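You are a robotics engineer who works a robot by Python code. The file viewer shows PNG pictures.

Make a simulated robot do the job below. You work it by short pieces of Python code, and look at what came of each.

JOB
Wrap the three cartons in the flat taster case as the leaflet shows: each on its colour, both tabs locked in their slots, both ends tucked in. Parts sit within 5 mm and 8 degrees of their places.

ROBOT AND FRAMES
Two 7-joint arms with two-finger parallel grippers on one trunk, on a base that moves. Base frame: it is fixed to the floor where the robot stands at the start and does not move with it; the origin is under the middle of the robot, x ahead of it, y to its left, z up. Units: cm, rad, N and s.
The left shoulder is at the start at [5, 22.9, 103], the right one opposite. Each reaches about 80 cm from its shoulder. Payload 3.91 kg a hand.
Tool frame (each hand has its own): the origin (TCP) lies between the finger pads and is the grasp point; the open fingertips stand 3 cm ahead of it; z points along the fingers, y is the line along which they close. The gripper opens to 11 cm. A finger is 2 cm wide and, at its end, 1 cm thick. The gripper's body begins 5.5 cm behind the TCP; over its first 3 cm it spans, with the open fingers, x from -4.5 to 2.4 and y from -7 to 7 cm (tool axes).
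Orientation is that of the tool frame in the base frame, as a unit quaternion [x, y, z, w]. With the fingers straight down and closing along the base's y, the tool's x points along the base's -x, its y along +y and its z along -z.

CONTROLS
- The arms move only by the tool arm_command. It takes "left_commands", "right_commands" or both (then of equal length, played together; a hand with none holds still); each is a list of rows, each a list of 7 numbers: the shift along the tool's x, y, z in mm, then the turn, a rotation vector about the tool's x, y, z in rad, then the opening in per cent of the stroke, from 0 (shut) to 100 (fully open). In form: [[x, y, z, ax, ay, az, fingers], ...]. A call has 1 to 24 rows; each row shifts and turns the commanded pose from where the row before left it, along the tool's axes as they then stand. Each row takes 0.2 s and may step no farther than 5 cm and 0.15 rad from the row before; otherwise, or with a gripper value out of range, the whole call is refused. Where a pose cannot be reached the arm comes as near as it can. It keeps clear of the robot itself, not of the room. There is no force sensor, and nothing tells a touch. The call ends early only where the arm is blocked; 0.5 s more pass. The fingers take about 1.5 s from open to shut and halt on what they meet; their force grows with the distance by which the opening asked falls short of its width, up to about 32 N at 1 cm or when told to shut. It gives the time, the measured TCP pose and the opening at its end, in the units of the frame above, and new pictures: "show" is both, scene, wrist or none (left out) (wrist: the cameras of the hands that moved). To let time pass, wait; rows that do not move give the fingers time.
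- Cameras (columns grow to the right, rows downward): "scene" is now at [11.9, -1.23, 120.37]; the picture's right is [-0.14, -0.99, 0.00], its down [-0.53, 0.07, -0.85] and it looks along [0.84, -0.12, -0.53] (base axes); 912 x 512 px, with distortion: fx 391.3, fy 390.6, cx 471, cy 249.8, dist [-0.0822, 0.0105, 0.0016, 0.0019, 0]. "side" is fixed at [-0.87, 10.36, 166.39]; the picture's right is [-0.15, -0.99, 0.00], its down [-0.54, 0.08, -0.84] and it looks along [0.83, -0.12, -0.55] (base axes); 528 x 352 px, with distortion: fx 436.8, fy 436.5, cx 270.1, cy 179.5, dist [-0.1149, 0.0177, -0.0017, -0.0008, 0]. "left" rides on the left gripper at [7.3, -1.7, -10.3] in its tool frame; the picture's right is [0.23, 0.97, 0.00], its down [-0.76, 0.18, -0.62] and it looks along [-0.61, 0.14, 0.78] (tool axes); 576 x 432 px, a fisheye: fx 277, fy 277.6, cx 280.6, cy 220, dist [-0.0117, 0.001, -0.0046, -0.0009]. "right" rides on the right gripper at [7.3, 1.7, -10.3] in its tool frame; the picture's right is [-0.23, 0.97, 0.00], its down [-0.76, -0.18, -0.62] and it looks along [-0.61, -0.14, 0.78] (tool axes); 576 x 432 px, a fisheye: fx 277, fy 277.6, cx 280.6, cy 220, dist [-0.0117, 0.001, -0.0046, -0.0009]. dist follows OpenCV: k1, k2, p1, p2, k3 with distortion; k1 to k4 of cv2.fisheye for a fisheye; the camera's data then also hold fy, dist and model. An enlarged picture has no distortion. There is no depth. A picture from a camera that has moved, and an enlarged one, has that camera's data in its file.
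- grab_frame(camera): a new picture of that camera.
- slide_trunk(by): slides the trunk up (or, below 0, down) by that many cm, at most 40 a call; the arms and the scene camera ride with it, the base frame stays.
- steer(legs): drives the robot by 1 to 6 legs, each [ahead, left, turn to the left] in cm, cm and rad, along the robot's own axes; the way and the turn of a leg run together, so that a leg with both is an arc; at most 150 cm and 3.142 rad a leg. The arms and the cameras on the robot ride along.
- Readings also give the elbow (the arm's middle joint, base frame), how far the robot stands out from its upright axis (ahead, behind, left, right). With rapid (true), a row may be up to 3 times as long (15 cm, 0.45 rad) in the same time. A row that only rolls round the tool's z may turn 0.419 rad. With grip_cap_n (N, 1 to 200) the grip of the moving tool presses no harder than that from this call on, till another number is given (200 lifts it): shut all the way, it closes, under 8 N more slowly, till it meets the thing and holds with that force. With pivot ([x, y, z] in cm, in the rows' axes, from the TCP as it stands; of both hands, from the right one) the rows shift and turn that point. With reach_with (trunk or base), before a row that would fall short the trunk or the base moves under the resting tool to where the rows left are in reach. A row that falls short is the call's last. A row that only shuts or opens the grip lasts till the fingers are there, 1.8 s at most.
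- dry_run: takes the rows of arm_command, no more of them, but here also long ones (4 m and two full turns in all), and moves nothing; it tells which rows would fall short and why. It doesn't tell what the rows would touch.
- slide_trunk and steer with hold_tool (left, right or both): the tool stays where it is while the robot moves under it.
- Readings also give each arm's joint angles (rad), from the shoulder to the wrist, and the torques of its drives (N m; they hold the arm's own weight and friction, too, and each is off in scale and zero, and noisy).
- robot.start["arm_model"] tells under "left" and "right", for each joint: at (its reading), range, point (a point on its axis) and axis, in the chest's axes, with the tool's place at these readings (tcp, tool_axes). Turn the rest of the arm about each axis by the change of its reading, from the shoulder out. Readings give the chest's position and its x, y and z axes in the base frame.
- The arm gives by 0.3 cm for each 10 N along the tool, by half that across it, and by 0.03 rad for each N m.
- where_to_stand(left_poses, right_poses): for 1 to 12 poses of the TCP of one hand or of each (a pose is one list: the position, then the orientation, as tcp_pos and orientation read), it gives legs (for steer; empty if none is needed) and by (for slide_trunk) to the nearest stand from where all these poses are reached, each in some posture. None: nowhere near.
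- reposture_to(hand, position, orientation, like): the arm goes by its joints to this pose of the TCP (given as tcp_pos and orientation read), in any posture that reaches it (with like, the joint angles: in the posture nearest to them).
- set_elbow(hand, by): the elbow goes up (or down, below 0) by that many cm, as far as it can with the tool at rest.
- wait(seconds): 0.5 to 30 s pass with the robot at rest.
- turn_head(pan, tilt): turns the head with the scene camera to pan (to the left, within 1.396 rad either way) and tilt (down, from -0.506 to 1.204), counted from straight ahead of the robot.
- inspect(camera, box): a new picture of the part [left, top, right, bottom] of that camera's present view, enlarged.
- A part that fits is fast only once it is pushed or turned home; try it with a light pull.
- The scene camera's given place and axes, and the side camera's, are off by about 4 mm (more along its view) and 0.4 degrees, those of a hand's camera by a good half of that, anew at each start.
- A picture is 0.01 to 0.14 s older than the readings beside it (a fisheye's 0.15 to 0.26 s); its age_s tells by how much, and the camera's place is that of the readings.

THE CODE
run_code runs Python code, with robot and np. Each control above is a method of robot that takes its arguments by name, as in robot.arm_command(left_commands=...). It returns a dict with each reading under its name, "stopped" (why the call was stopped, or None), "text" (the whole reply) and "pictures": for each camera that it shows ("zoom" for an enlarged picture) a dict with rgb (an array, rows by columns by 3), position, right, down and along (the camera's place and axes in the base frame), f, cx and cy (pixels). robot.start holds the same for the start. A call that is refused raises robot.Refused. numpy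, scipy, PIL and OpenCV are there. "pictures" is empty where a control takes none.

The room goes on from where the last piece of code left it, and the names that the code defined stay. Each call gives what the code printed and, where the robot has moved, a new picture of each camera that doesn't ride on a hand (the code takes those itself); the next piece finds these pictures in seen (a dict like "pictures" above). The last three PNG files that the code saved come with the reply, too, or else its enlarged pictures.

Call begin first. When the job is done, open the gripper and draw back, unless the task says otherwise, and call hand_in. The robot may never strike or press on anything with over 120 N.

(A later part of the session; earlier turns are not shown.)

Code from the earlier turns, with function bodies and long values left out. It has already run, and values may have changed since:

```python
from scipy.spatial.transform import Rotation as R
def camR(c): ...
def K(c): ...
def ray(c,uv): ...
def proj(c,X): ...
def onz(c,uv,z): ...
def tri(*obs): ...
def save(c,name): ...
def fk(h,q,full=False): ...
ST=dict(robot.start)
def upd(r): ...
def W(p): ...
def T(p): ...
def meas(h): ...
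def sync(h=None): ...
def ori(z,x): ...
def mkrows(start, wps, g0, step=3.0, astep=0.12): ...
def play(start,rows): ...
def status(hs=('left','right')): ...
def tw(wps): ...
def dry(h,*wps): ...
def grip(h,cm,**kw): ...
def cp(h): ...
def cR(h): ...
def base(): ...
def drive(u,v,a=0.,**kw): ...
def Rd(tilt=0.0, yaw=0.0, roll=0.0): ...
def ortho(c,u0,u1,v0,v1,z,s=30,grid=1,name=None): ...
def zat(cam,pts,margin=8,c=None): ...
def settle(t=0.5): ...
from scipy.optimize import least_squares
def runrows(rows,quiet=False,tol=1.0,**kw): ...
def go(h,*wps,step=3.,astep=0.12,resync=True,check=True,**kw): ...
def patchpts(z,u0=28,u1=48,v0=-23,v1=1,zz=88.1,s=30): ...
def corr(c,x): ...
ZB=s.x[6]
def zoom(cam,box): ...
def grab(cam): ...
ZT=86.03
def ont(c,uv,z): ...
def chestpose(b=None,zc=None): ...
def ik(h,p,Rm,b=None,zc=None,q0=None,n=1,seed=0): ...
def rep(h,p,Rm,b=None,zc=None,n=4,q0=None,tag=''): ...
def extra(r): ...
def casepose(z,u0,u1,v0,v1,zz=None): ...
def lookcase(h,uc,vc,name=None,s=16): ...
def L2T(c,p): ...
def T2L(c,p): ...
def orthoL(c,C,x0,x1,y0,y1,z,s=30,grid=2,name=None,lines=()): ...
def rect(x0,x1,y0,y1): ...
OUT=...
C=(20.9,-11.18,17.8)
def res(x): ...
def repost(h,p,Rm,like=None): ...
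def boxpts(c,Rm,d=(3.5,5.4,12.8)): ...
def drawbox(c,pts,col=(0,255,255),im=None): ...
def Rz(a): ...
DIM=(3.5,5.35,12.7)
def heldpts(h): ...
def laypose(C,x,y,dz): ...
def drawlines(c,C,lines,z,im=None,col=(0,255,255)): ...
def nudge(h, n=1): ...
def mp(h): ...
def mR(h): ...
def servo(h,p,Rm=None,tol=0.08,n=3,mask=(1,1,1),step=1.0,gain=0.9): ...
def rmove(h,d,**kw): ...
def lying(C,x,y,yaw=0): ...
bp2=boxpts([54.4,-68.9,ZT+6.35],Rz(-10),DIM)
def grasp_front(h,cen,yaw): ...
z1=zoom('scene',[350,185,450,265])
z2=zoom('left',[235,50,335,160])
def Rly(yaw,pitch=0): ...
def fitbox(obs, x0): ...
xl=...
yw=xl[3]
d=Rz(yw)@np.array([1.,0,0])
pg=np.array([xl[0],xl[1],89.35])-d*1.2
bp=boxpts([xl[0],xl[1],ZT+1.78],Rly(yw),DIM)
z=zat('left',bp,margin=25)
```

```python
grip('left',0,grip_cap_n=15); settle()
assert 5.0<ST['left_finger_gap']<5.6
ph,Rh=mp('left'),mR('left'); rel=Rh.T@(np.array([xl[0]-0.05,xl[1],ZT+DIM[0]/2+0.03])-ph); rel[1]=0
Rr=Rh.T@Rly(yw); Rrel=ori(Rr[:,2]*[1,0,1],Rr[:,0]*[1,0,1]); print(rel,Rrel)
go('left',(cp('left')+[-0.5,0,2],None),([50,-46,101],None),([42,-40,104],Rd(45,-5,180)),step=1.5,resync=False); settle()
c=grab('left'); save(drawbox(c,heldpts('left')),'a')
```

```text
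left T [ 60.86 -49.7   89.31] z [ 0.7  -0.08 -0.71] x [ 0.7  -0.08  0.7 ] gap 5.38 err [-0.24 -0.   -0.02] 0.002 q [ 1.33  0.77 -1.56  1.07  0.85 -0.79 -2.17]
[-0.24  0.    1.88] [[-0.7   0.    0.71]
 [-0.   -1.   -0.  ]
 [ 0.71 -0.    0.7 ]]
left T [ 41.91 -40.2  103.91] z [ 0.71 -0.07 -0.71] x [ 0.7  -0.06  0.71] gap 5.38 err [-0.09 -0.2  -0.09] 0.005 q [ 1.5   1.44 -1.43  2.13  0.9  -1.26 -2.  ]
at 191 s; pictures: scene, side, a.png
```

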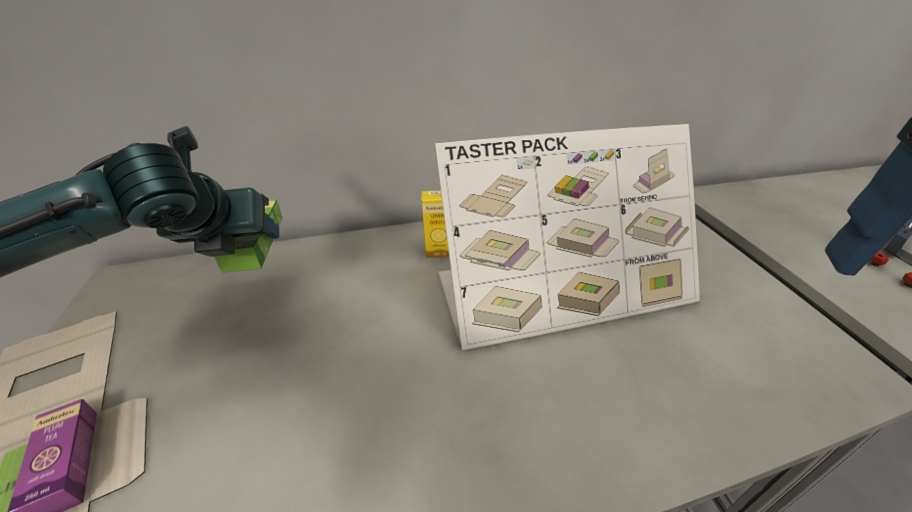

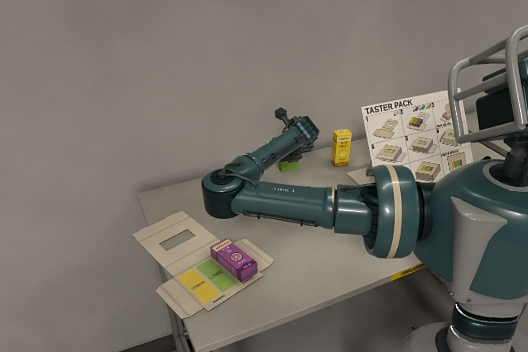

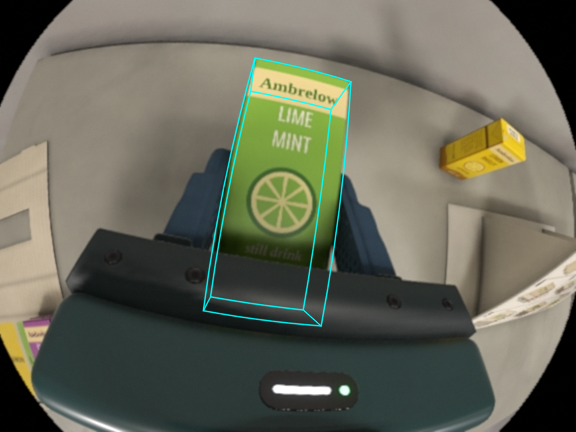

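```python
b=[-36,-34,0.05]
p,Rh=laypose(C,-0.08,2.3,0.0)
q=rep('left',p,Rh,b,115,n=1,q0=ST['left_joint angles'])
drive(-34,-56,-0.45); drive(*b); upd(robot.turn_head(pan=0.3,tilt=0.65)); sync(); status()
p,Rh=laypose(C,-0.08,2.3,4.5)
go('left',(p+[0,0,4],Rh),(p,Rh),step=2.5,resync=False); servo('left',p,Rh,tol=0.12,n=1); settle()
z=zat('left',L2T(C,[[-7,8,86],[-7,-10,86],[10,8,86],[10,-10,86]])); save(drawlines(z,C,OUT[:6],ZB,drawbox(z,lying(C,0,-5.545),(255,255,0),drawbox(z,heldpts('left'),(255,0,0)))),'a')
```

```text
left err 0.00 mar 0.68 [ 1.2   0.78 -1.48  1.83  0.49 -1.32 -1.68] elbow [-11.  11. 107.] wrist [  6. -13. 103.]
base [-34.25 -55.87  -0.45] chest [-34.06 -55.77 115.37]
base [-35.91 -34.15   0.05] chest [-35.75 -34.08 115.45]
left T [  9.91   9.06 103.88] z [ 0.65  0.28 -0.71] x [0.64 0.29 0.71] gap 5.38 err [0. 0. 0.] 0.0 q [ 1.5   1.45 -1.43  2.13  0.9  -1.25 -2.  ]
right T [ -3.26 -54.21 121.97] z [ 0.18  0.01 -0.98] x [-0.98 -0.06 -0.18] gap 10.98 err [0. 0. 0.] 0.0 q [ 2.58  0.98 -1.78  2.08 -0.93  1.76 -2.04]
left T [19.04 -9.44 94.25] z [ 0.67  0.22 -0.71] x [0.68 0.22 0.7 ] gap 5.38 err [ 0.02 -0.08  0.12] 0.003 q [ 1.36  0.81 -1.55  1.89  0.61 -1.36 -1.68]
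left servo err [-0.09  0.05 -0.05]
at 202 s; pictures: scene, side, a.png
```

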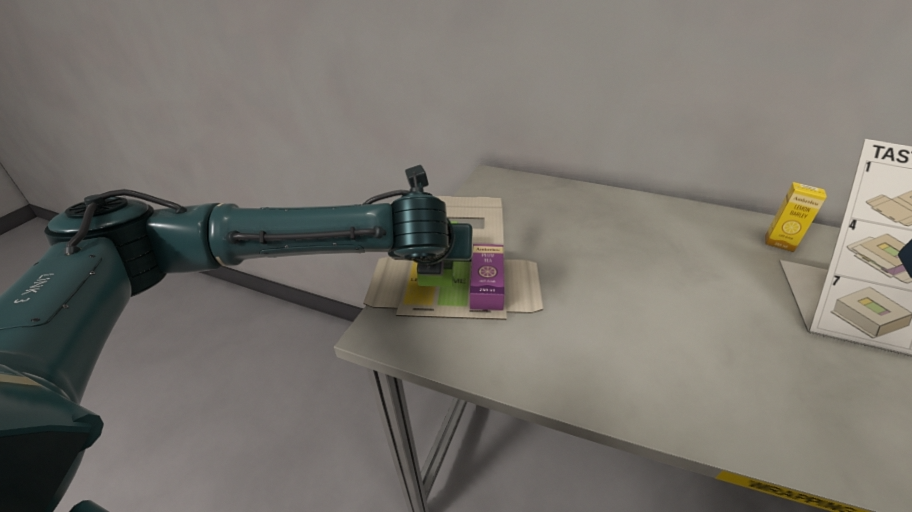

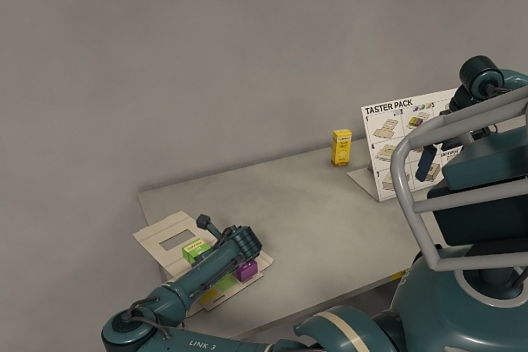

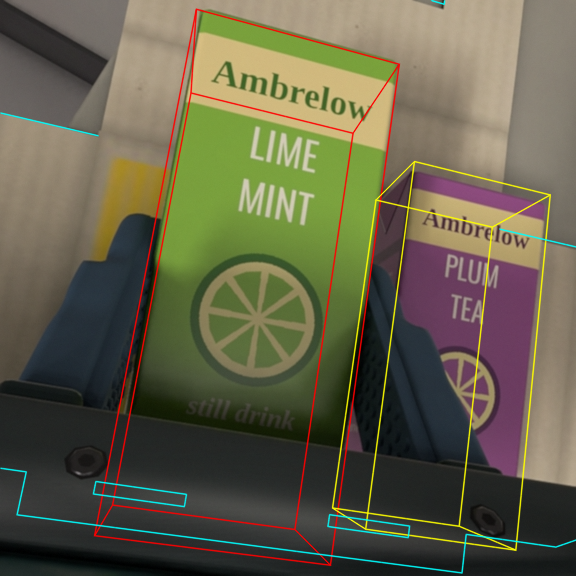

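```python
p,Rh=laypose(C,-0.25,2.3,0.5); go('left',(cp('left')+p-mp('left'),None),step=0.8,resync=False); servo('left',p,Rh,tol=0.1,n=2)
rmove('left',[0,0,-0.55],step=0.25); print(T2L(C,heldpts('left')).mean(0),ST['left_joint torques'])
grip('left',6.1); settle()
rmove('left',[0,0,8],step=1.0); settle()
z=zat('left',L2T(C,[[-7,8,86],[-7,-10,86],[10,8,86],[10,-10,86]])); save(drawlines(z,C,OUT[:6],ZB,drawbox(z,lying(C,0,-5.545),(255,255,0),drawbox(z,lying(C,0,2.3),(255,0,0)))),'a')
```

```text
left T [18.78 -9.29 90.25] z [ 0.67  0.22 -0.71] x [0.67 0.22 0.71] gap 5.38 err [-0.13  0.14  0.19] 0.002 q [ 1.29  0.79 -1.58  1.85  0.53 -1.3  -1.63]
left servo err [ 0.07 -0.21 -0.02]
left T [18.87 -9.7  89.56] z [ 0.67  0.22 -0.71] x [0.67 0.22 0.71] gap 5.38 err [-0.03  0.    0.06] 0.004 q [ 1.27  0.78 -1.59  1.84  0.51 -1.3  -1.62]
[-0.32  2.04 88.06] [14.29, 2.1, 7.68, 1.88, -1.06, 0.06, -0.03]
left T [18.91 -9.63 89.59] z [ 0.67  0.22 -0.71] x [0.67 0.22 0.71] gap 6.06 err [0.02 0.07 0.09] 0.004 q [ 1.27  0.78 -1.59  1.84  0.51 -1.3  -1.62]
left T [19.12 -9.8  97.31] z [ 0.67  0.22 -0.71] x [0.67 0.22 0.71] gap 6.06 err [ 0.22 -0.1  -0.19] 0.004 q [ 1.41  0.81 -1.52  1.9   0.67 -1.4  -1.71]
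at 210 s; pictures: scene, side, a.png
```

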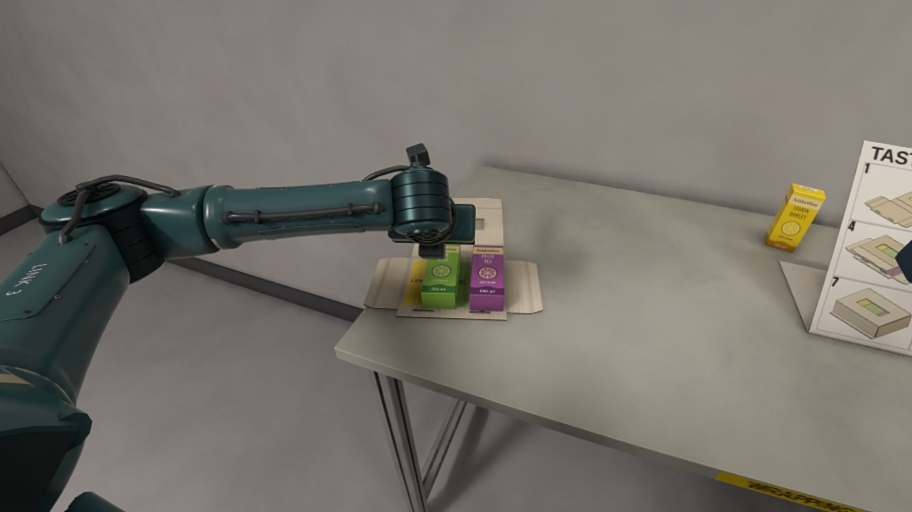

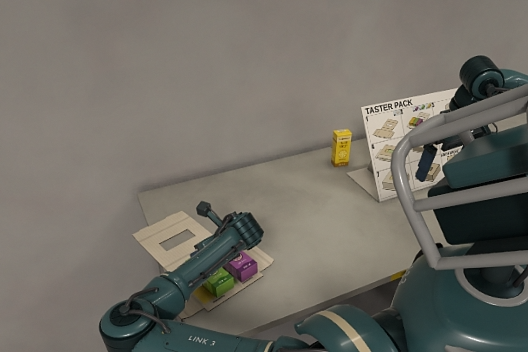

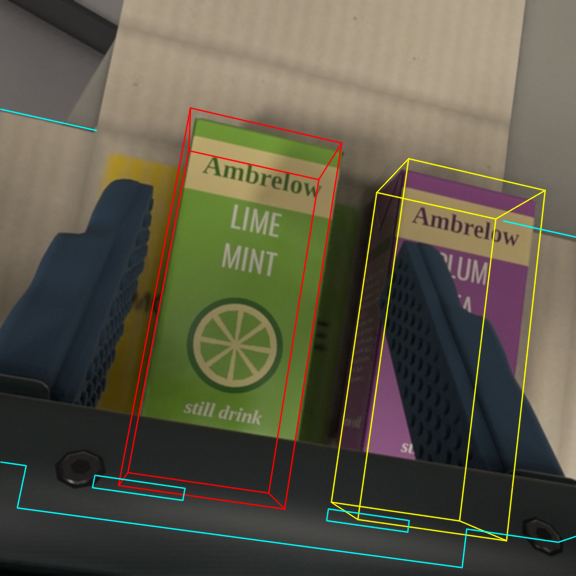

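```python
Rp=Rd(0,C[2]+90,180)
go('left',(L2T(C,[-1,5,100]),Rd(15,C[2]+30,180),64),(L2T(C,[-0.1,7.0,96]),Rp),step=2.5); servo('left',L2T(C,[-0.1,7.0,96]),Rp,tol=0.15,n=1); settle()
z=zat('scene',L2T(C,[[-9,10,86],[-9,-12,86],[7,10,90],[7,-12,90]])); save(drawlines(z,C,OUT[:6],ZB,drawbox(z,lying(C,0,-5.545),(255,255,0),drawbox(z,lying(C,0,2.15),(255,0,0)))),'a')
z=zat('left',L2T(C,[[-9,8,86],[-9,-10,86],[8,8,86],[8,-10,86]])); orthoL(z,C,-10,10,-12,10,ZB+3.53,s=35,name='b',grid=1);
```

```text
left T [18.38 -4.45 96.28] z [-0. -0. -1.] x [-0.31  0.95  0.  ] gap 6.99 err [-0.28  0.1   0.28] 0.003 q [ 1.35  0.69 -1.21  1.3   1.35 -1.74 -0.74]
left servo err [ 0.01 -0.03  0.06]
at 215 s; pictures: scene, side, a.png, b.png
```

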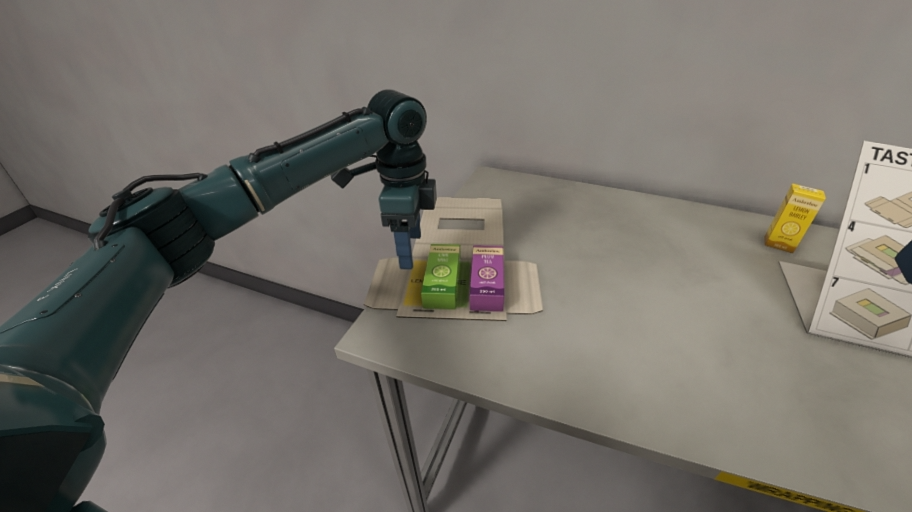

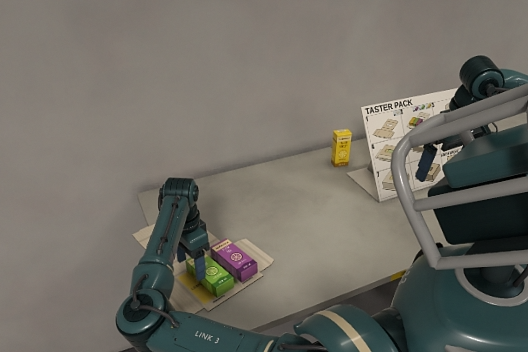

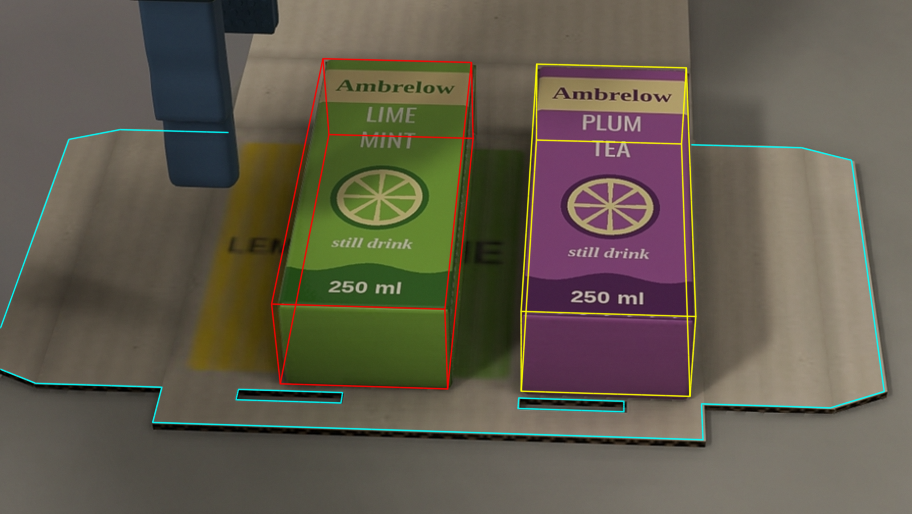

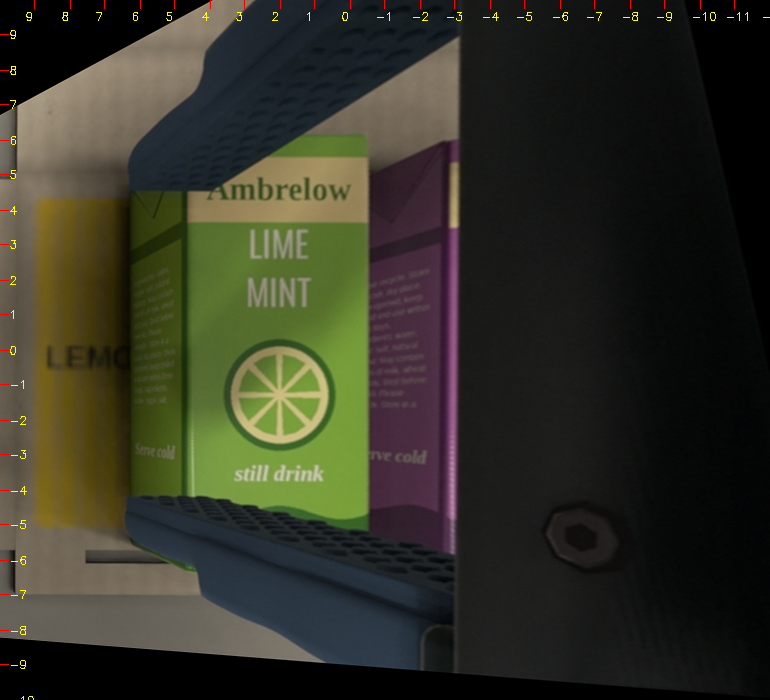

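```python
def lmove(h,C,dl,**kw): return rmove(h,Rz(C[2])@np.array(dl,float),**kw)
def lp(h,C): return T2L(C,mp(h))
lmove('left',C,[0,-0.3,-5.6],step=1); print(lp('left',C))
lmove('left',C,[0,3.95-lp('left',C)[1],0],step=0.15); settle(); print(lp('left',C))
z=zat('scene',L2T(C,[[-9,10,86],[-9,-12,86],[7,10,90],[7,-12,90]])); save(drawlines(z,C,OUT[:6],ZB,drawbox(z,lying(C,0,-5.545),(255,255,0),drawbox(z,lying(C,0,0),(255,0,0)))),'a')
```

```text
left T [18.61 -4.85 90.43] z [-0.  0. -1.] x [-0.3   0.95  0.  ] gap 6.99 err [-0.4   0.08  0.28] 0.006 q [ 1.25  0.66 -1.23  1.27  1.29 -1.63 -0.76]
[-0.24  6.73 90.43]
left T [19.61 -7.52 90.38] z [-0.  0. -1.] x [-0.3   0.95  0.  ] gap 7.0 err [-0.25  0.05  0.23] 0.006 q [ 1.26  0.59 -1.23  1.23  1.28 -1.64 -0.73]
[-0.11  3.88 90.38]
at 221 s; pictures: scene, side, a.png
```

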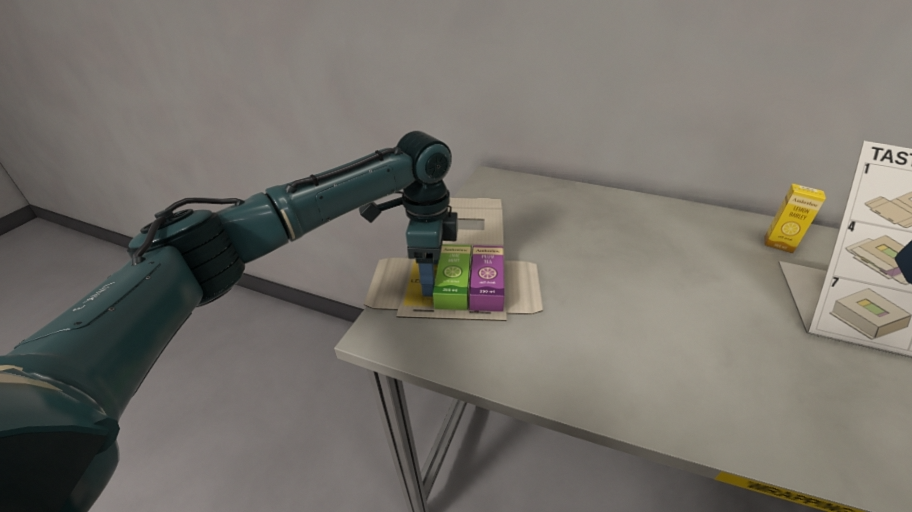

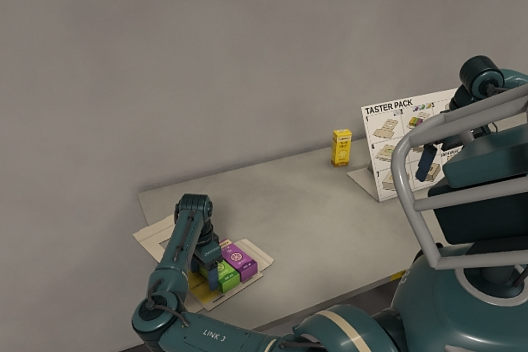

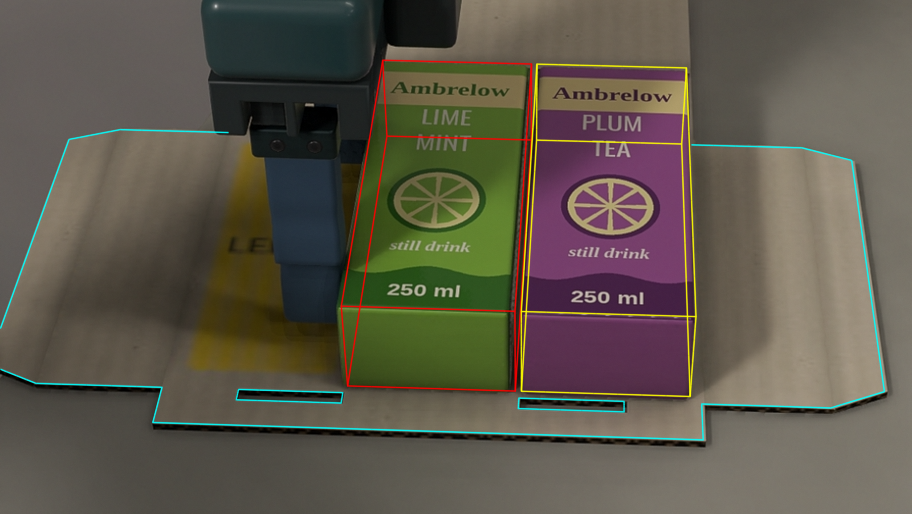

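```python
lmove('left',C,[0,-0.2,0],step=0.1); print(lp('left',C))
lmove('left',C,[0,1,0]); lmove('left',C,[0,1,12],step=2); settle()
z=zat('scene',L2T(C,[[-9,10,86],[-9,-12,86],[7,10,90],[7,-12,90]])); save(drawlines(z,C,OUT[:6],ZB,drawbox(z,lying(C,0,-5.545),(255,255,0),drawbox(z,lying(C,0,0),(255,0,0)))),'a')
for b in ([-17,-68,-0.5],[-18,-70,-0.7],[-19,-66,-0.8]):
  for zc in (115,120):
    for tl,ro in((25,180),(25,0)):
        q=rep('left',[54.7,-67.5,97.5],Rd(tl,-100,ro),b,zc,n=1,q0=[1.54,.82,-1.52,1.03,1.8,-1.41,2.08 if ro else -1.06],tag=str((b,zc,tl,ro)))
```

```text
left T [19.66 -7.63 90.36] z [-0.  0. -1.] x [-0.3   0.95  0.  ] gap 6.99 err [-0.26  0.13  0.21] 0.006 q [ 1.26  0.59 -1.23  1.23  1.28 -1.64 -0.73]
[-0.09  3.76 90.36]
left T [19.42 -6.71 90.5 ] z [ 0.  0. -1.] x [-0.3   0.95  0.  ] gap 6.99 err [-0.19  0.09  0.35] 0.005 q [ 1.28  0.62 -1.26  1.24  1.31 -1.62 -0.74]
left T [ 18.96  -5.95 102.46] z [-0.  0. -1.] x [-0.3   0.95  0.  ] gap 6.99 err [-0.35 -0.1   0.31] 0.006 q [ 1.46  0.63 -1.18  1.26  1.38 -1.86 -0.73]
([-17, -68, -0.5], 115, 25, 180) left err 0.00 mar 0.49 [ 1.43  0.68 -1.21  0.72  1.7  -1.52  1.92] elbow [ 29. -47. 112.] wrist [ 56. -60. 115.]
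([-17, -68, -0.5], 115, 25, 0) left err 0.00 mar 0.48 [ 1.43  0.68 -1.19  0.72  1.69 -1.53 -1.22] elbow [ 29. -47. 112.] wrist [ 56. -60. 115.]
([-17, -68, -0.5], 120, 25, 180) left err 0.00 mar 0.55 [ 1.33  0.66 -1.14  0.7   1.65 -1.46  1.87] elbow [ 29. -47. 115.] wrist [ 56. -60. 115.]
([-17, -68, -0.5], 120, 25, 0) left err 0.00 mar 0.54 [ 1.32  0.65 -1.13  0.7   1.64 -1.47 -1.27] elbow [ 29. -47. 115.] wrist [ 56. -60. 115.]
([-18, -70, -0.7], 115, 25, 180) left err 0.00 mar 0.51 [ 1.36  1.1  -1.21  0.98  1.8  -1.49  1.96] elbow [ 30. -45. 112.] wrist [ 56. -60. 115.]
([-18, -70, -0.7], 115, 25, 0) left err 0.00 mar 0.50 [ 1.34  1.09 -1.17  0.98  1.78 -1.5  -1.18] elbow [ 30. -45. 112.] wrist [ 56. -60. 115.]
([-18, -70, -0.7], 120, 25, 180) left err 0.00 mar 0.59 [ 1.2   1.07 -1.11  0.96  1.76 -1.42  1.92] elbow [ 29. -46. 115.] wrist [ 56. -60. 115.]
([-18, -70, -0.7], 120, 25, 0) left err 0.00 mar 0.58 [ 1.19  1.07 -1.08  0.96  1.75 -1.43 -1.22] elbow [ 29. -46. 115.] wrist [ 56. -60. 115.]
([-19, -66, -0.8], 115, 25, 180) left err 0.00 mar 0.53 [ 1.33  1.16 -1.18  1.    1.8  -1.47  2.  ] elbow [ 30. -44. 112.] wrist [ 56. -60. 115.]
([-19, -66, -0.8], 115, 25, 0) left err 0.00 mar 0.52 [ 1.31  1.16 -1.15  1.    1.78 -1.48 -1.14] elbow [ 30. -44. 112.] wrist [ 56. -60. 115.]
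([-19, -66, -0.8], 120, 25, 180) left err 0.00 mar 0.61 [ 1.16  1.14 -1.08  0.98  1.77 -1.4   1.96] elbow [ 30. -44. 115.] wrist [ 56. -60. 115.]
([-19, -66, -0.8], 120, 25, 0) left err 0.00 mar 0.60 [ 1.14  1.13 -1.05  0.98  1.75 -1.41 -1.18] elbow [ 30. -44. 115.] wrist [ 56. -60. 115.]
at 224 s; pictures: scene, side, a.png
```

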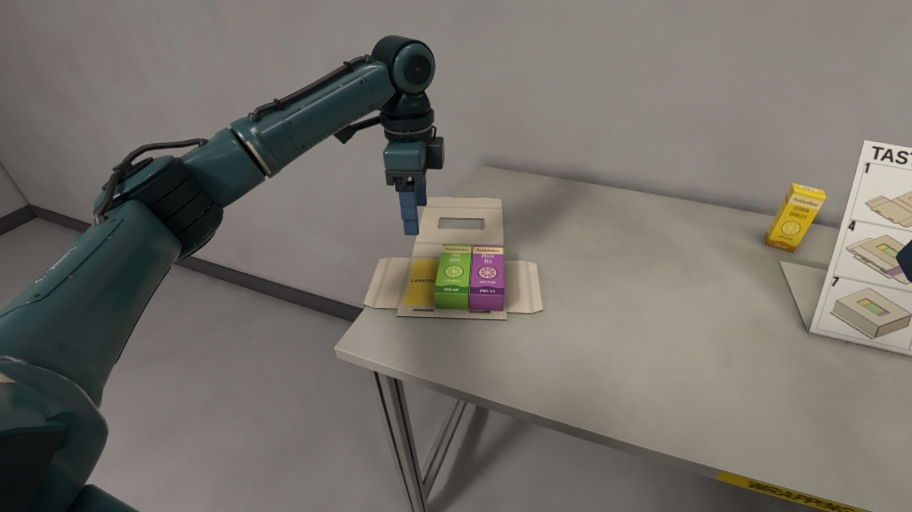

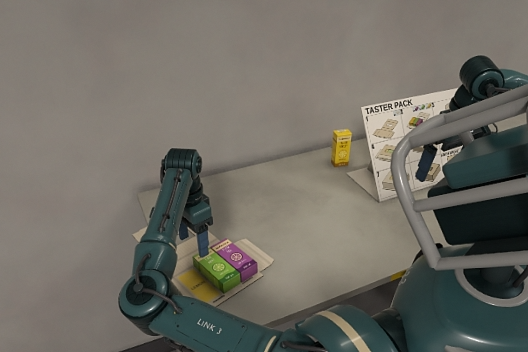

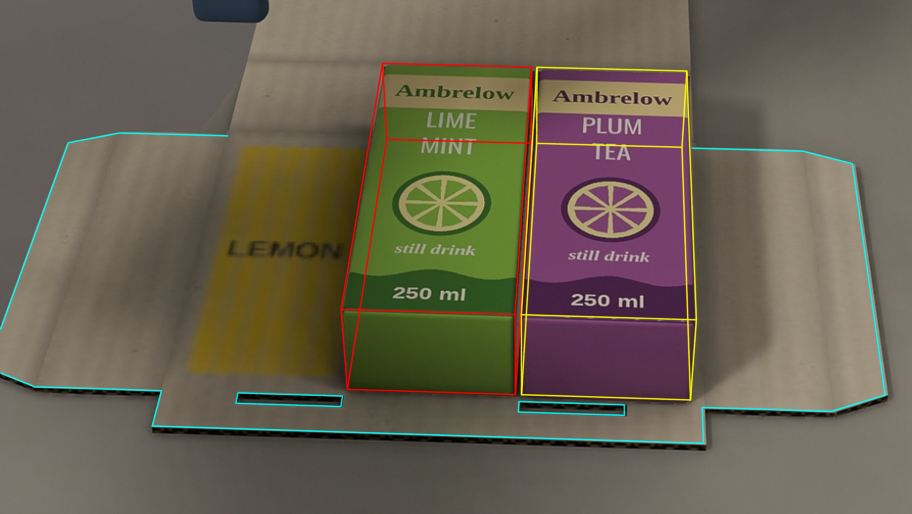

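```python
def loc2T(p,b=None):
    b=base() if b is None else b; return np.r_[(Rz(np.degrees(b[2]))@np.array([p[0],p[1],0]))[:2]+np.array(b[:2]),p[2]]
go('left',(loc2T([38,44,108]),Rd(10,-60,0),64))
drive(-32,-68,0.05); drive(-32,-68,-0.6); drive(-19,-68,-0.6); upd(robot.turn_head(pan=0.6,tilt=0.6)); sync(); status(); print(T(ST['left_elbow']),T(ST['right_elbow']))
```

```text
left T [ -0.1   11.63 107.72] z [ 0.09 -0.15 -0.98] x [-0.49  0.85 -0.18] gap 6.99 err [-0.09  0.03 -0.28] 0.006 q [ 1.38  1.5  -1.02  1.81  1.77 -1.79 -0.75]
base [-31.96 -67.     0.05] chest [-31.82 -67.29 115.84]
base [-31.98 -68.19  -0.61] chest [-31.86 -68.11 115.72]
base [-18.84 -67.81  -0.61] chest [-18.67 -67.95 115.7 ]
left T [ 37.63 -53.47 107.75] z [-0.02 -0.18 -0.98] x [ 0.13  0.98 -0.18] gap 6.99 err [0. 0. 0.] 0.0 q [ 1.38  1.5  -1.02  1.8   1.76 -1.79 -0.75]
right T [  -5.17 -103.83  121.95] z [ 0.15 -0.09 -0.98] x [-0.82  0.55 -0.18] gap 10.98 err [0. 0. 0.] 0.0 q [ 2.58  0.98 -1.79  2.09 -0.93  1.76 -2.03]
[ 19.29 -29.04 115.94] [ -32.65 -115.92  131.63]
at 236 s; pictures: scene, side
```

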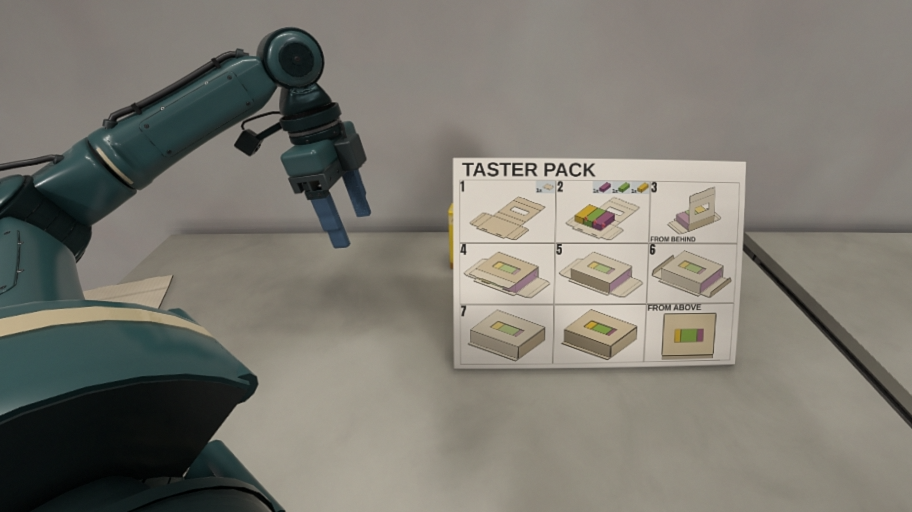

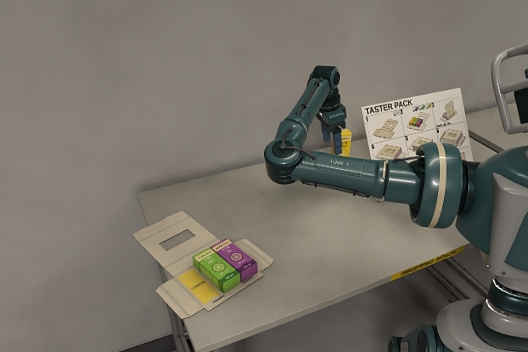

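```python
save(zoom('scene',[458,240,650,305]),'b'); save(zoom('scene',[555,240,742,362]),'c')
Rg=Rd(28,-100,0); zt=Rg[:,2]; pg=np.array([54.4,-68.9,96.4])-zt*1.0
go('left',([50,-54,106],Rg),(pg-zt*9+[0,2,0],Rg),step=2); settle()
z=zat('left',bp2,margin=50); save(drawbox(z,bp2),'a'); print(T(ST['left_elbow']))
```

```text
left T [ 55.03 -62.36 105.44] z [-0.08 -0.46 -0.89] x [ 0.16  0.87 -0.46] gap 6.99 err [-0.19 -0.08  0.21] 0.007 q [ 1.5   0.89 -1.01  0.72  1.63 -1.74 -1.27]
[ 28.71 -44.8  114.55]
at 239 s; pictures: scene, side, b.png, c.png, a.png
```

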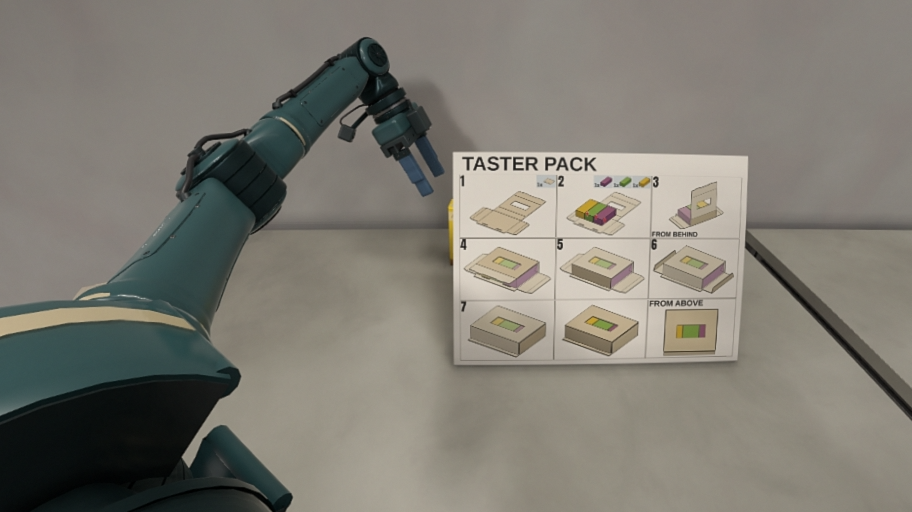

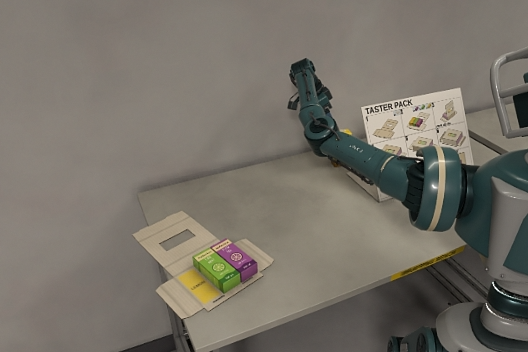

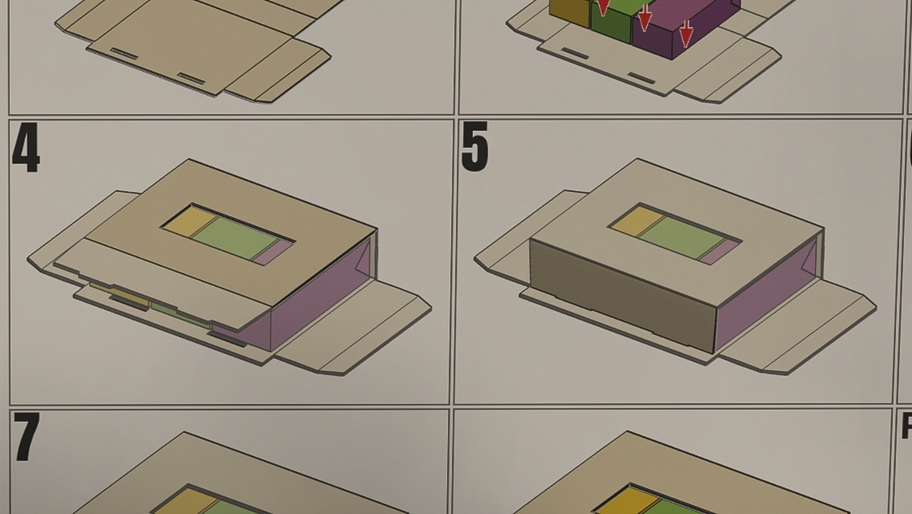

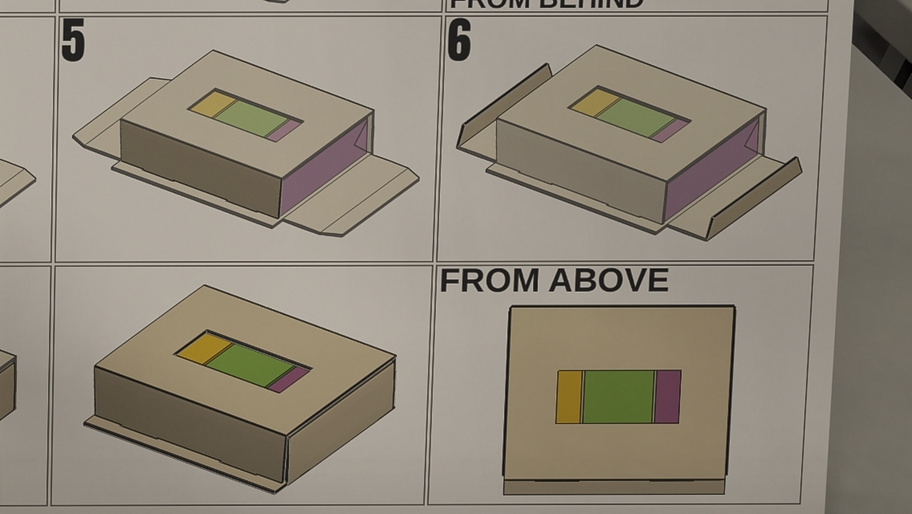

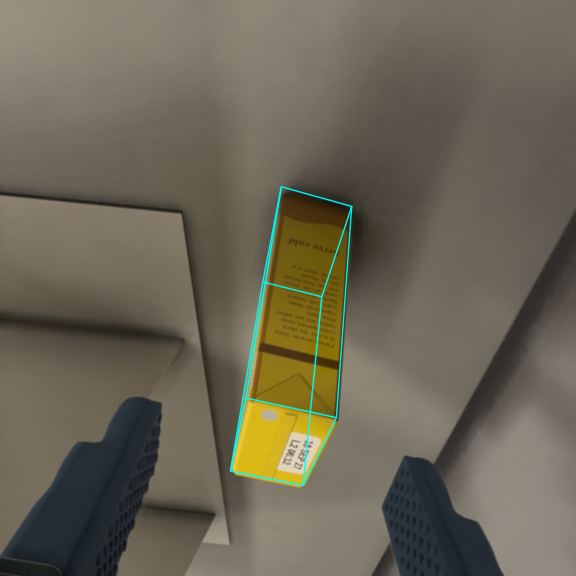

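```python
e=cp('left')-mp('left')
go('left',(pg-zt*5.5+e,Rg),step=1,resync=False); settle()
z=zat('left',bp2,margin=50); save(drawbox(z,bp2),'a')
```

```text
left T [ 54.87 -65.91 101.95] z [-0.08 -0.46 -0.89] x [ 0.15  0.87 -0.46] gap 6.99 err [-0.24 -0.14  0.  ] 0.005 q [ 1.44  0.85 -1.06  0.75  1.67 -1.63 -1.24]
at 241 s; pictures: scene, side, a.png
```

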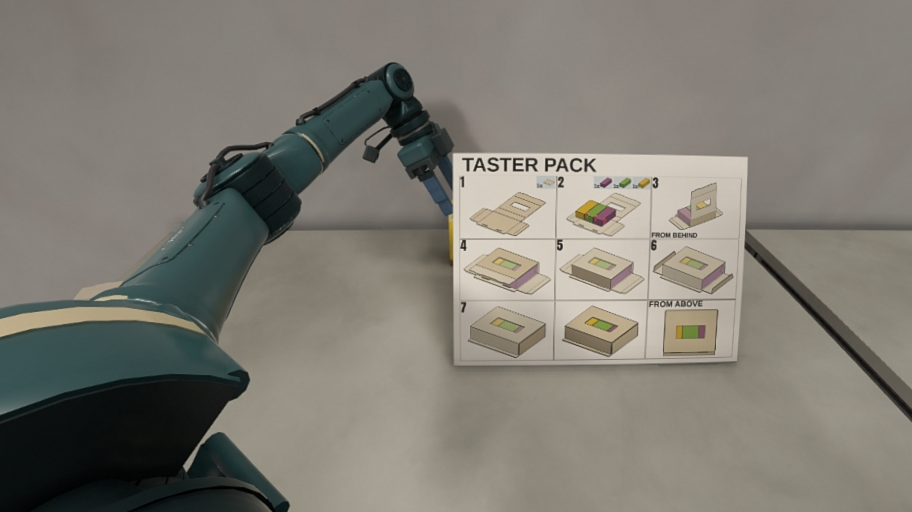

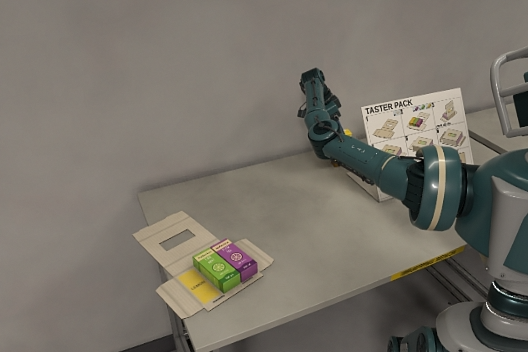

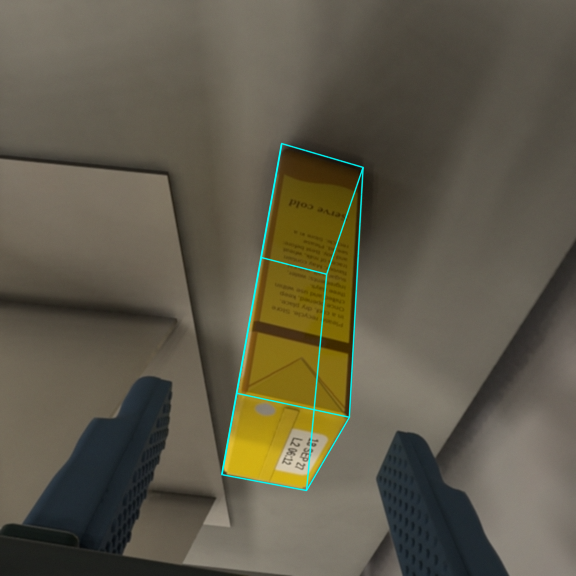

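```python
e=cp('left')-mp('left')
go('left',(pg+e,Rg),step=1,resync=False); settle()
z=zat('left',bp2,margin=50); save(drawbox(z,bp2),'a')
```

```text
left T [ 54.68 -68.37  97.2 ] z [-0.08 -0.46 -0.89] x [ 0.15  0.87 -0.46] gap 6.99 err [-0.04 -0.07 -0.05] 0.005 q [ 1.35  0.8  -1.05  0.74  1.66 -1.54 -1.24]
at 243 s; pictures: scene, side, a.png
```

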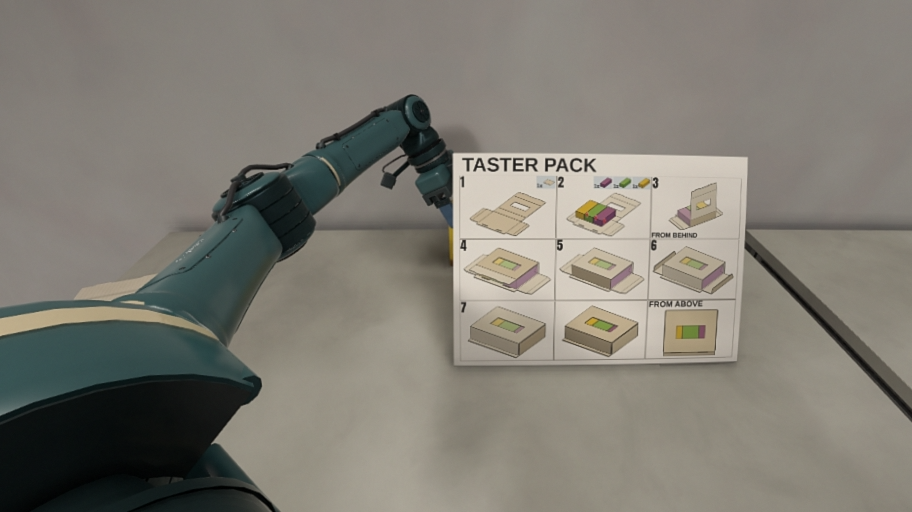

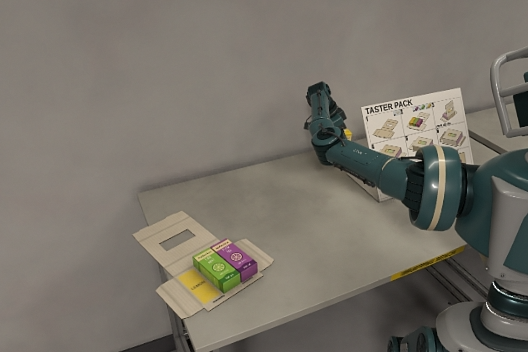

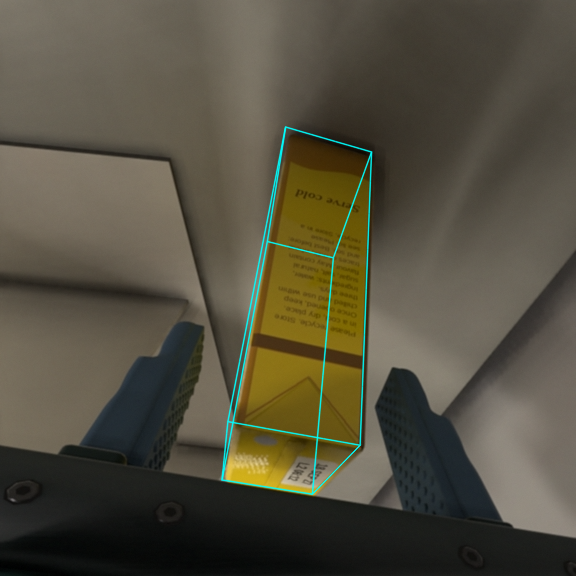

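```python
grip('left',0,grip_cap_n=15); settle()
assert 3.2<ST['left_finger_gap']<3.9
ph,Rh=mp('left'),mR('left'); rel=Rh.T@(np.array([54.45,-68.9,ZT+DIM[2]/2])-ph); rel[1]=0; Rrel=Rh.T@Rz(-10); z0=ph[2]
p0=cp('left').copy()
go('left',(p0+[0,0.5,3],None),(p0+[0.5,14,4],None),([36,-42,p0[2]+4],None),([32,-41,p0[2]+1],None),step=1.5,resync=False); settle()
c=grab('left'); save(drawbox(c,heldpts('left')),'a'); print(heldpts('left'))
```

```text
left T [ 54.67 -68.38  97.19] z [-0.08 -0.46 -0.89] x [ 0.16  0.87 -0.46] gap 3.59 err [-0.05 -0.08 -0.06] 0.007 q [ 1.35  0.8  -1.05  0.74  1.66 -1.54 -1.24]
left T [ 32.08 -41.06  98.5 ] z [-0.08 -0.46 -0.89] x [ 0.16  0.87 -0.46] gap 3.59 err [ 0.08 -0.06  0.25] 0.007 q [ 1.07  2.05 -1.28  1.84  2.24 -1.28 -1.46]
[[ 29.74 -44.    87.31]
 [ 29.74 -44.   100.01]
 [ 30.67 -38.73  87.31]
 [ 30.67 -38.73 100.01]
 [ 33.18 -44.6   87.31]
 [ 33.18 -44.6  100.01]
 [ 34.11 -39.33  87.31]
 [ 34.11 -39.33 100.01]]
at 254 s; pictures: scene, side, a.png
```

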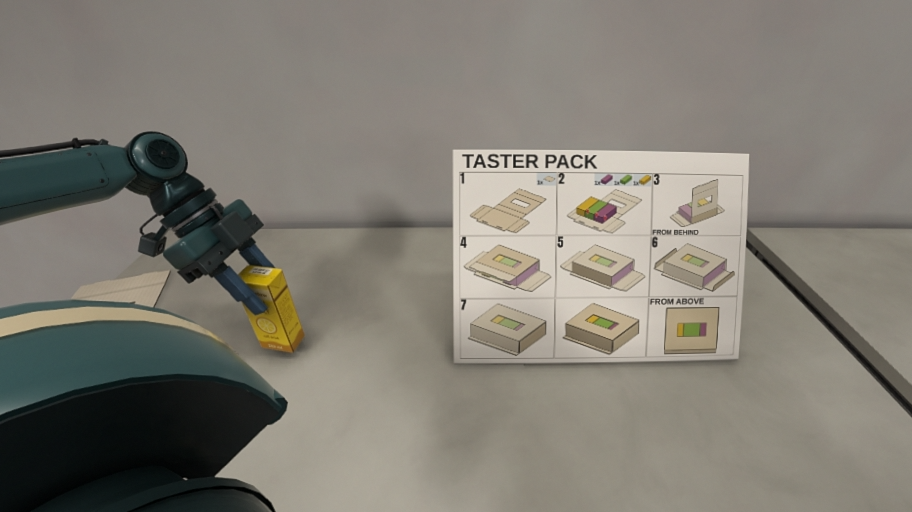

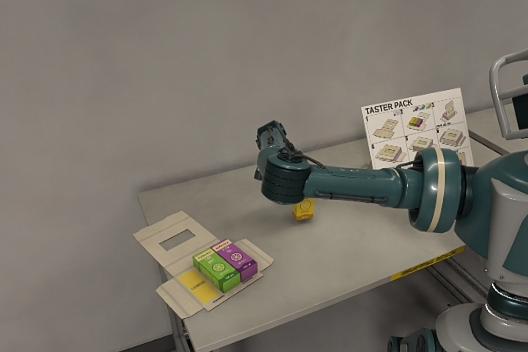

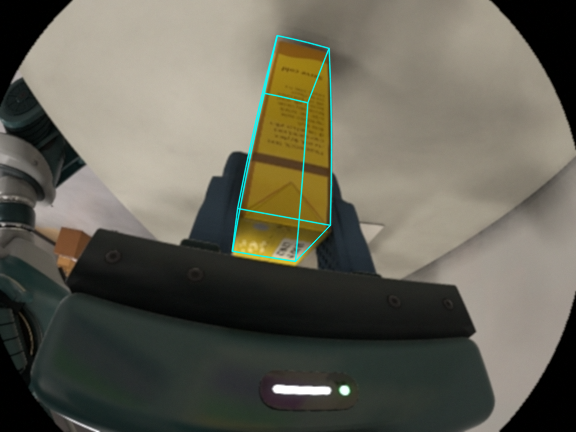

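```python
rmove('left',[0,0,-(mp('left')[2]-z0)+0.3],step=0.4); rmove('left',[0,0,-(mp('left')[2]-z0)-0.08],step=0.2)
lem=heldpts('left').mean(0); print(lem)
grip('left',8); settle()
go('left',(cp('left')-zt*9+[0,0,3],None),step=1.5,resync=False); settle()
z=zat('left',boxpts([lem[0],lem[1],ZT+6.35],Rz(-10),DIM),margin=30); save(drawbox(z,boxpts([lem[0],lem[1],ZT+6.35],Rz(-10),DIM)),'a')
drive(-45,-66,-0.6); drive(-45,-50,0.0); upd(robot.turn_head(pan=0.15,tilt=0.6)); sync(); status()
```

```text
left T [ 32.01 -40.97  97.59] z [-0.08 -0.46 -0.89] x [ 0.16  0.87 -0.46] gap 3.59 err [0.01 0.03 0.32] 0.007 q [ 1.07  2.04 -1.31  1.84  2.23 -1.25 -1.47]
left T [ 32.05 -40.98  97.15] z [-0.08 -0.46 -0.89] x [ 0.16  0.87 -0.46] gap 3.59 err [0.05 0.02 0.36] 0.007 q [ 1.07  2.04 -1.32  1.84  2.23 -1.24 -1.48]
[ 31.96 -41.52  92.34]
left T [ 31.97 -41.04  96.92] z [-0.08 -0.46 -0.89] x [ 0.16  0.87 -0.46] gap 7.95 err [-0.03 -0.04  0.13] 0.007 q [ 1.07  2.04 -1.32  1.84  2.23 -1.24 -1.48]
left T [ 32.58 -36.92 107.98] z [-0.08 -0.46 -0.89] x [ 0.16  0.87 -0.46] gap 7.95 err [-0.15 -0.08  0.24] 0.007 q [ 1.08  2.08 -1.03  1.66  2.29 -1.6  -1.46]
base [-44.51 -66.32  -0.6 ] chest [-44.65 -66.12 114.59]
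base [-45.04 -49.93  -0.  ] chest [-45.22 -49.99 114.62]
left T [-20.75   4.77 107.94] z [ 0.19 -0.42 -0.89] x [-0.37  0.8  -0.46] gap 7.95 err [0. 0. 0.] 0.0 q [ 1.08  2.08 -1.03  1.66  2.29 -1.6  -1.46]
right T [-13.72 -71.8  122.11] z [ 0.18  0.01 -0.98] x [-0.98 -0.01 -0.18] gap 10.98 err [0. 0. 0.] 0.0 q [ 2.59  0.96 -1.78  2.05 -0.92  1.78 -2.04]
at 267 s; pictures: scene, side, a.png
```

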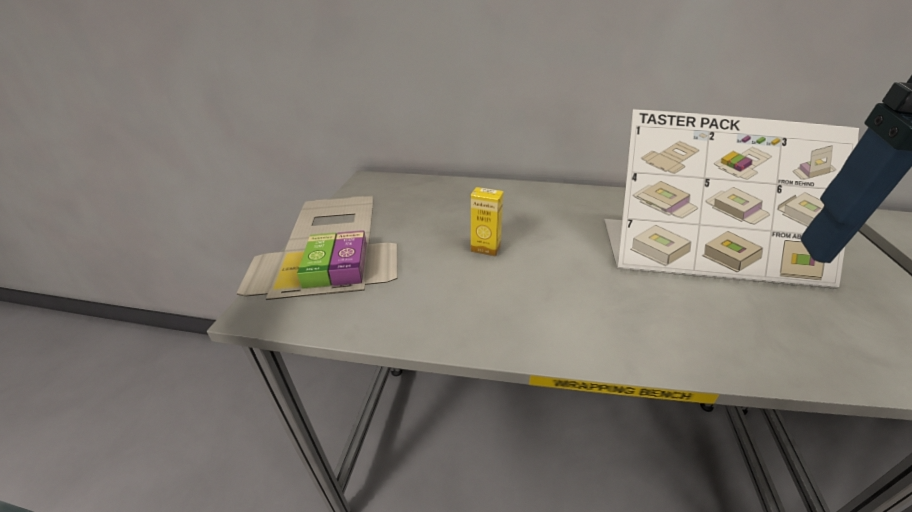

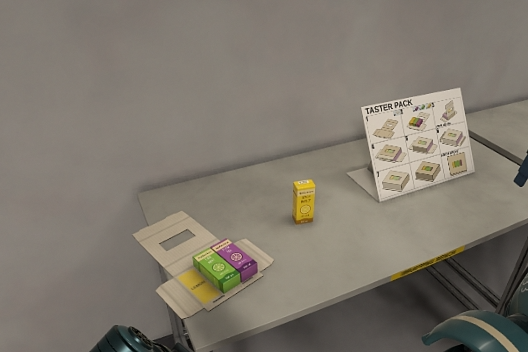

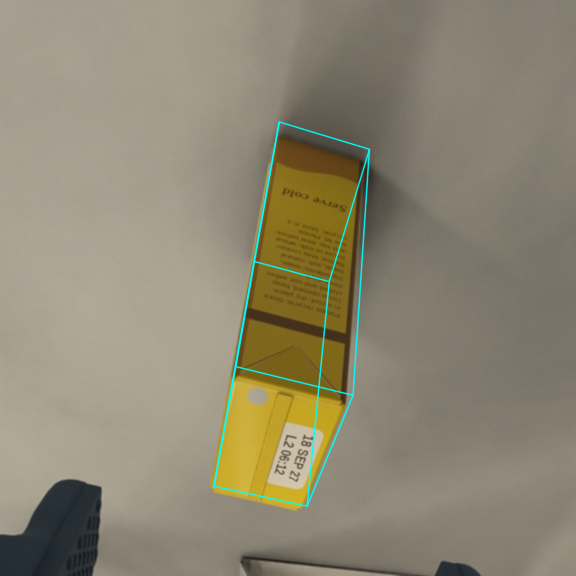

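```python
DIM=(3.6,5.38,12.6)
lem=np.array([31.85,-41.85]); d=Rz(-10)@np.array([1.,0,0]); pg=np.r_[lem,ZT+6.8]-d*2.1
go('left',([-5,-15,108],Rd(30,-20,90)),([6,-33,106],Rd(65,-10,180)),step=3)
drive(-31,-50,0.0); settle(); sync()
go('left',(pg-d*8+[0,0,2],Rd(75,-10,180),82),step=2); settle()
bp=boxpts([lem[0],lem[1],ZT+6.33],Rz(-10),DIM)
z=zat('left',bp,margin=30); save(drawbox(z,bp),'a')
```

```text
left T [  6.   -32.95 105.98] z [ 0.89 -0.16 -0.42] x [ 0.41 -0.07  0.91] gap 7.95 err [-0.    0.05 -0.02] 0.005 q [ 1.11  0.94 -1.08  2.27  0.44 -1.25 -2.03]
base [-31.12 -49.98  -0.  ] chest [-31.34 -50.01 114.54]
left T [ 21.86 -40.19  94.59] z [ 0.95 -0.17 -0.26] x [ 0.25 -0.05  0.97] gap 8.96 err [-0.05 -0.09 -0.24] 0.002 q [ 0.83  0.68 -1.26  2.05 -0.24 -1.13 -1.8 ]
at 276 s; pictures: scene, side, a.png
```

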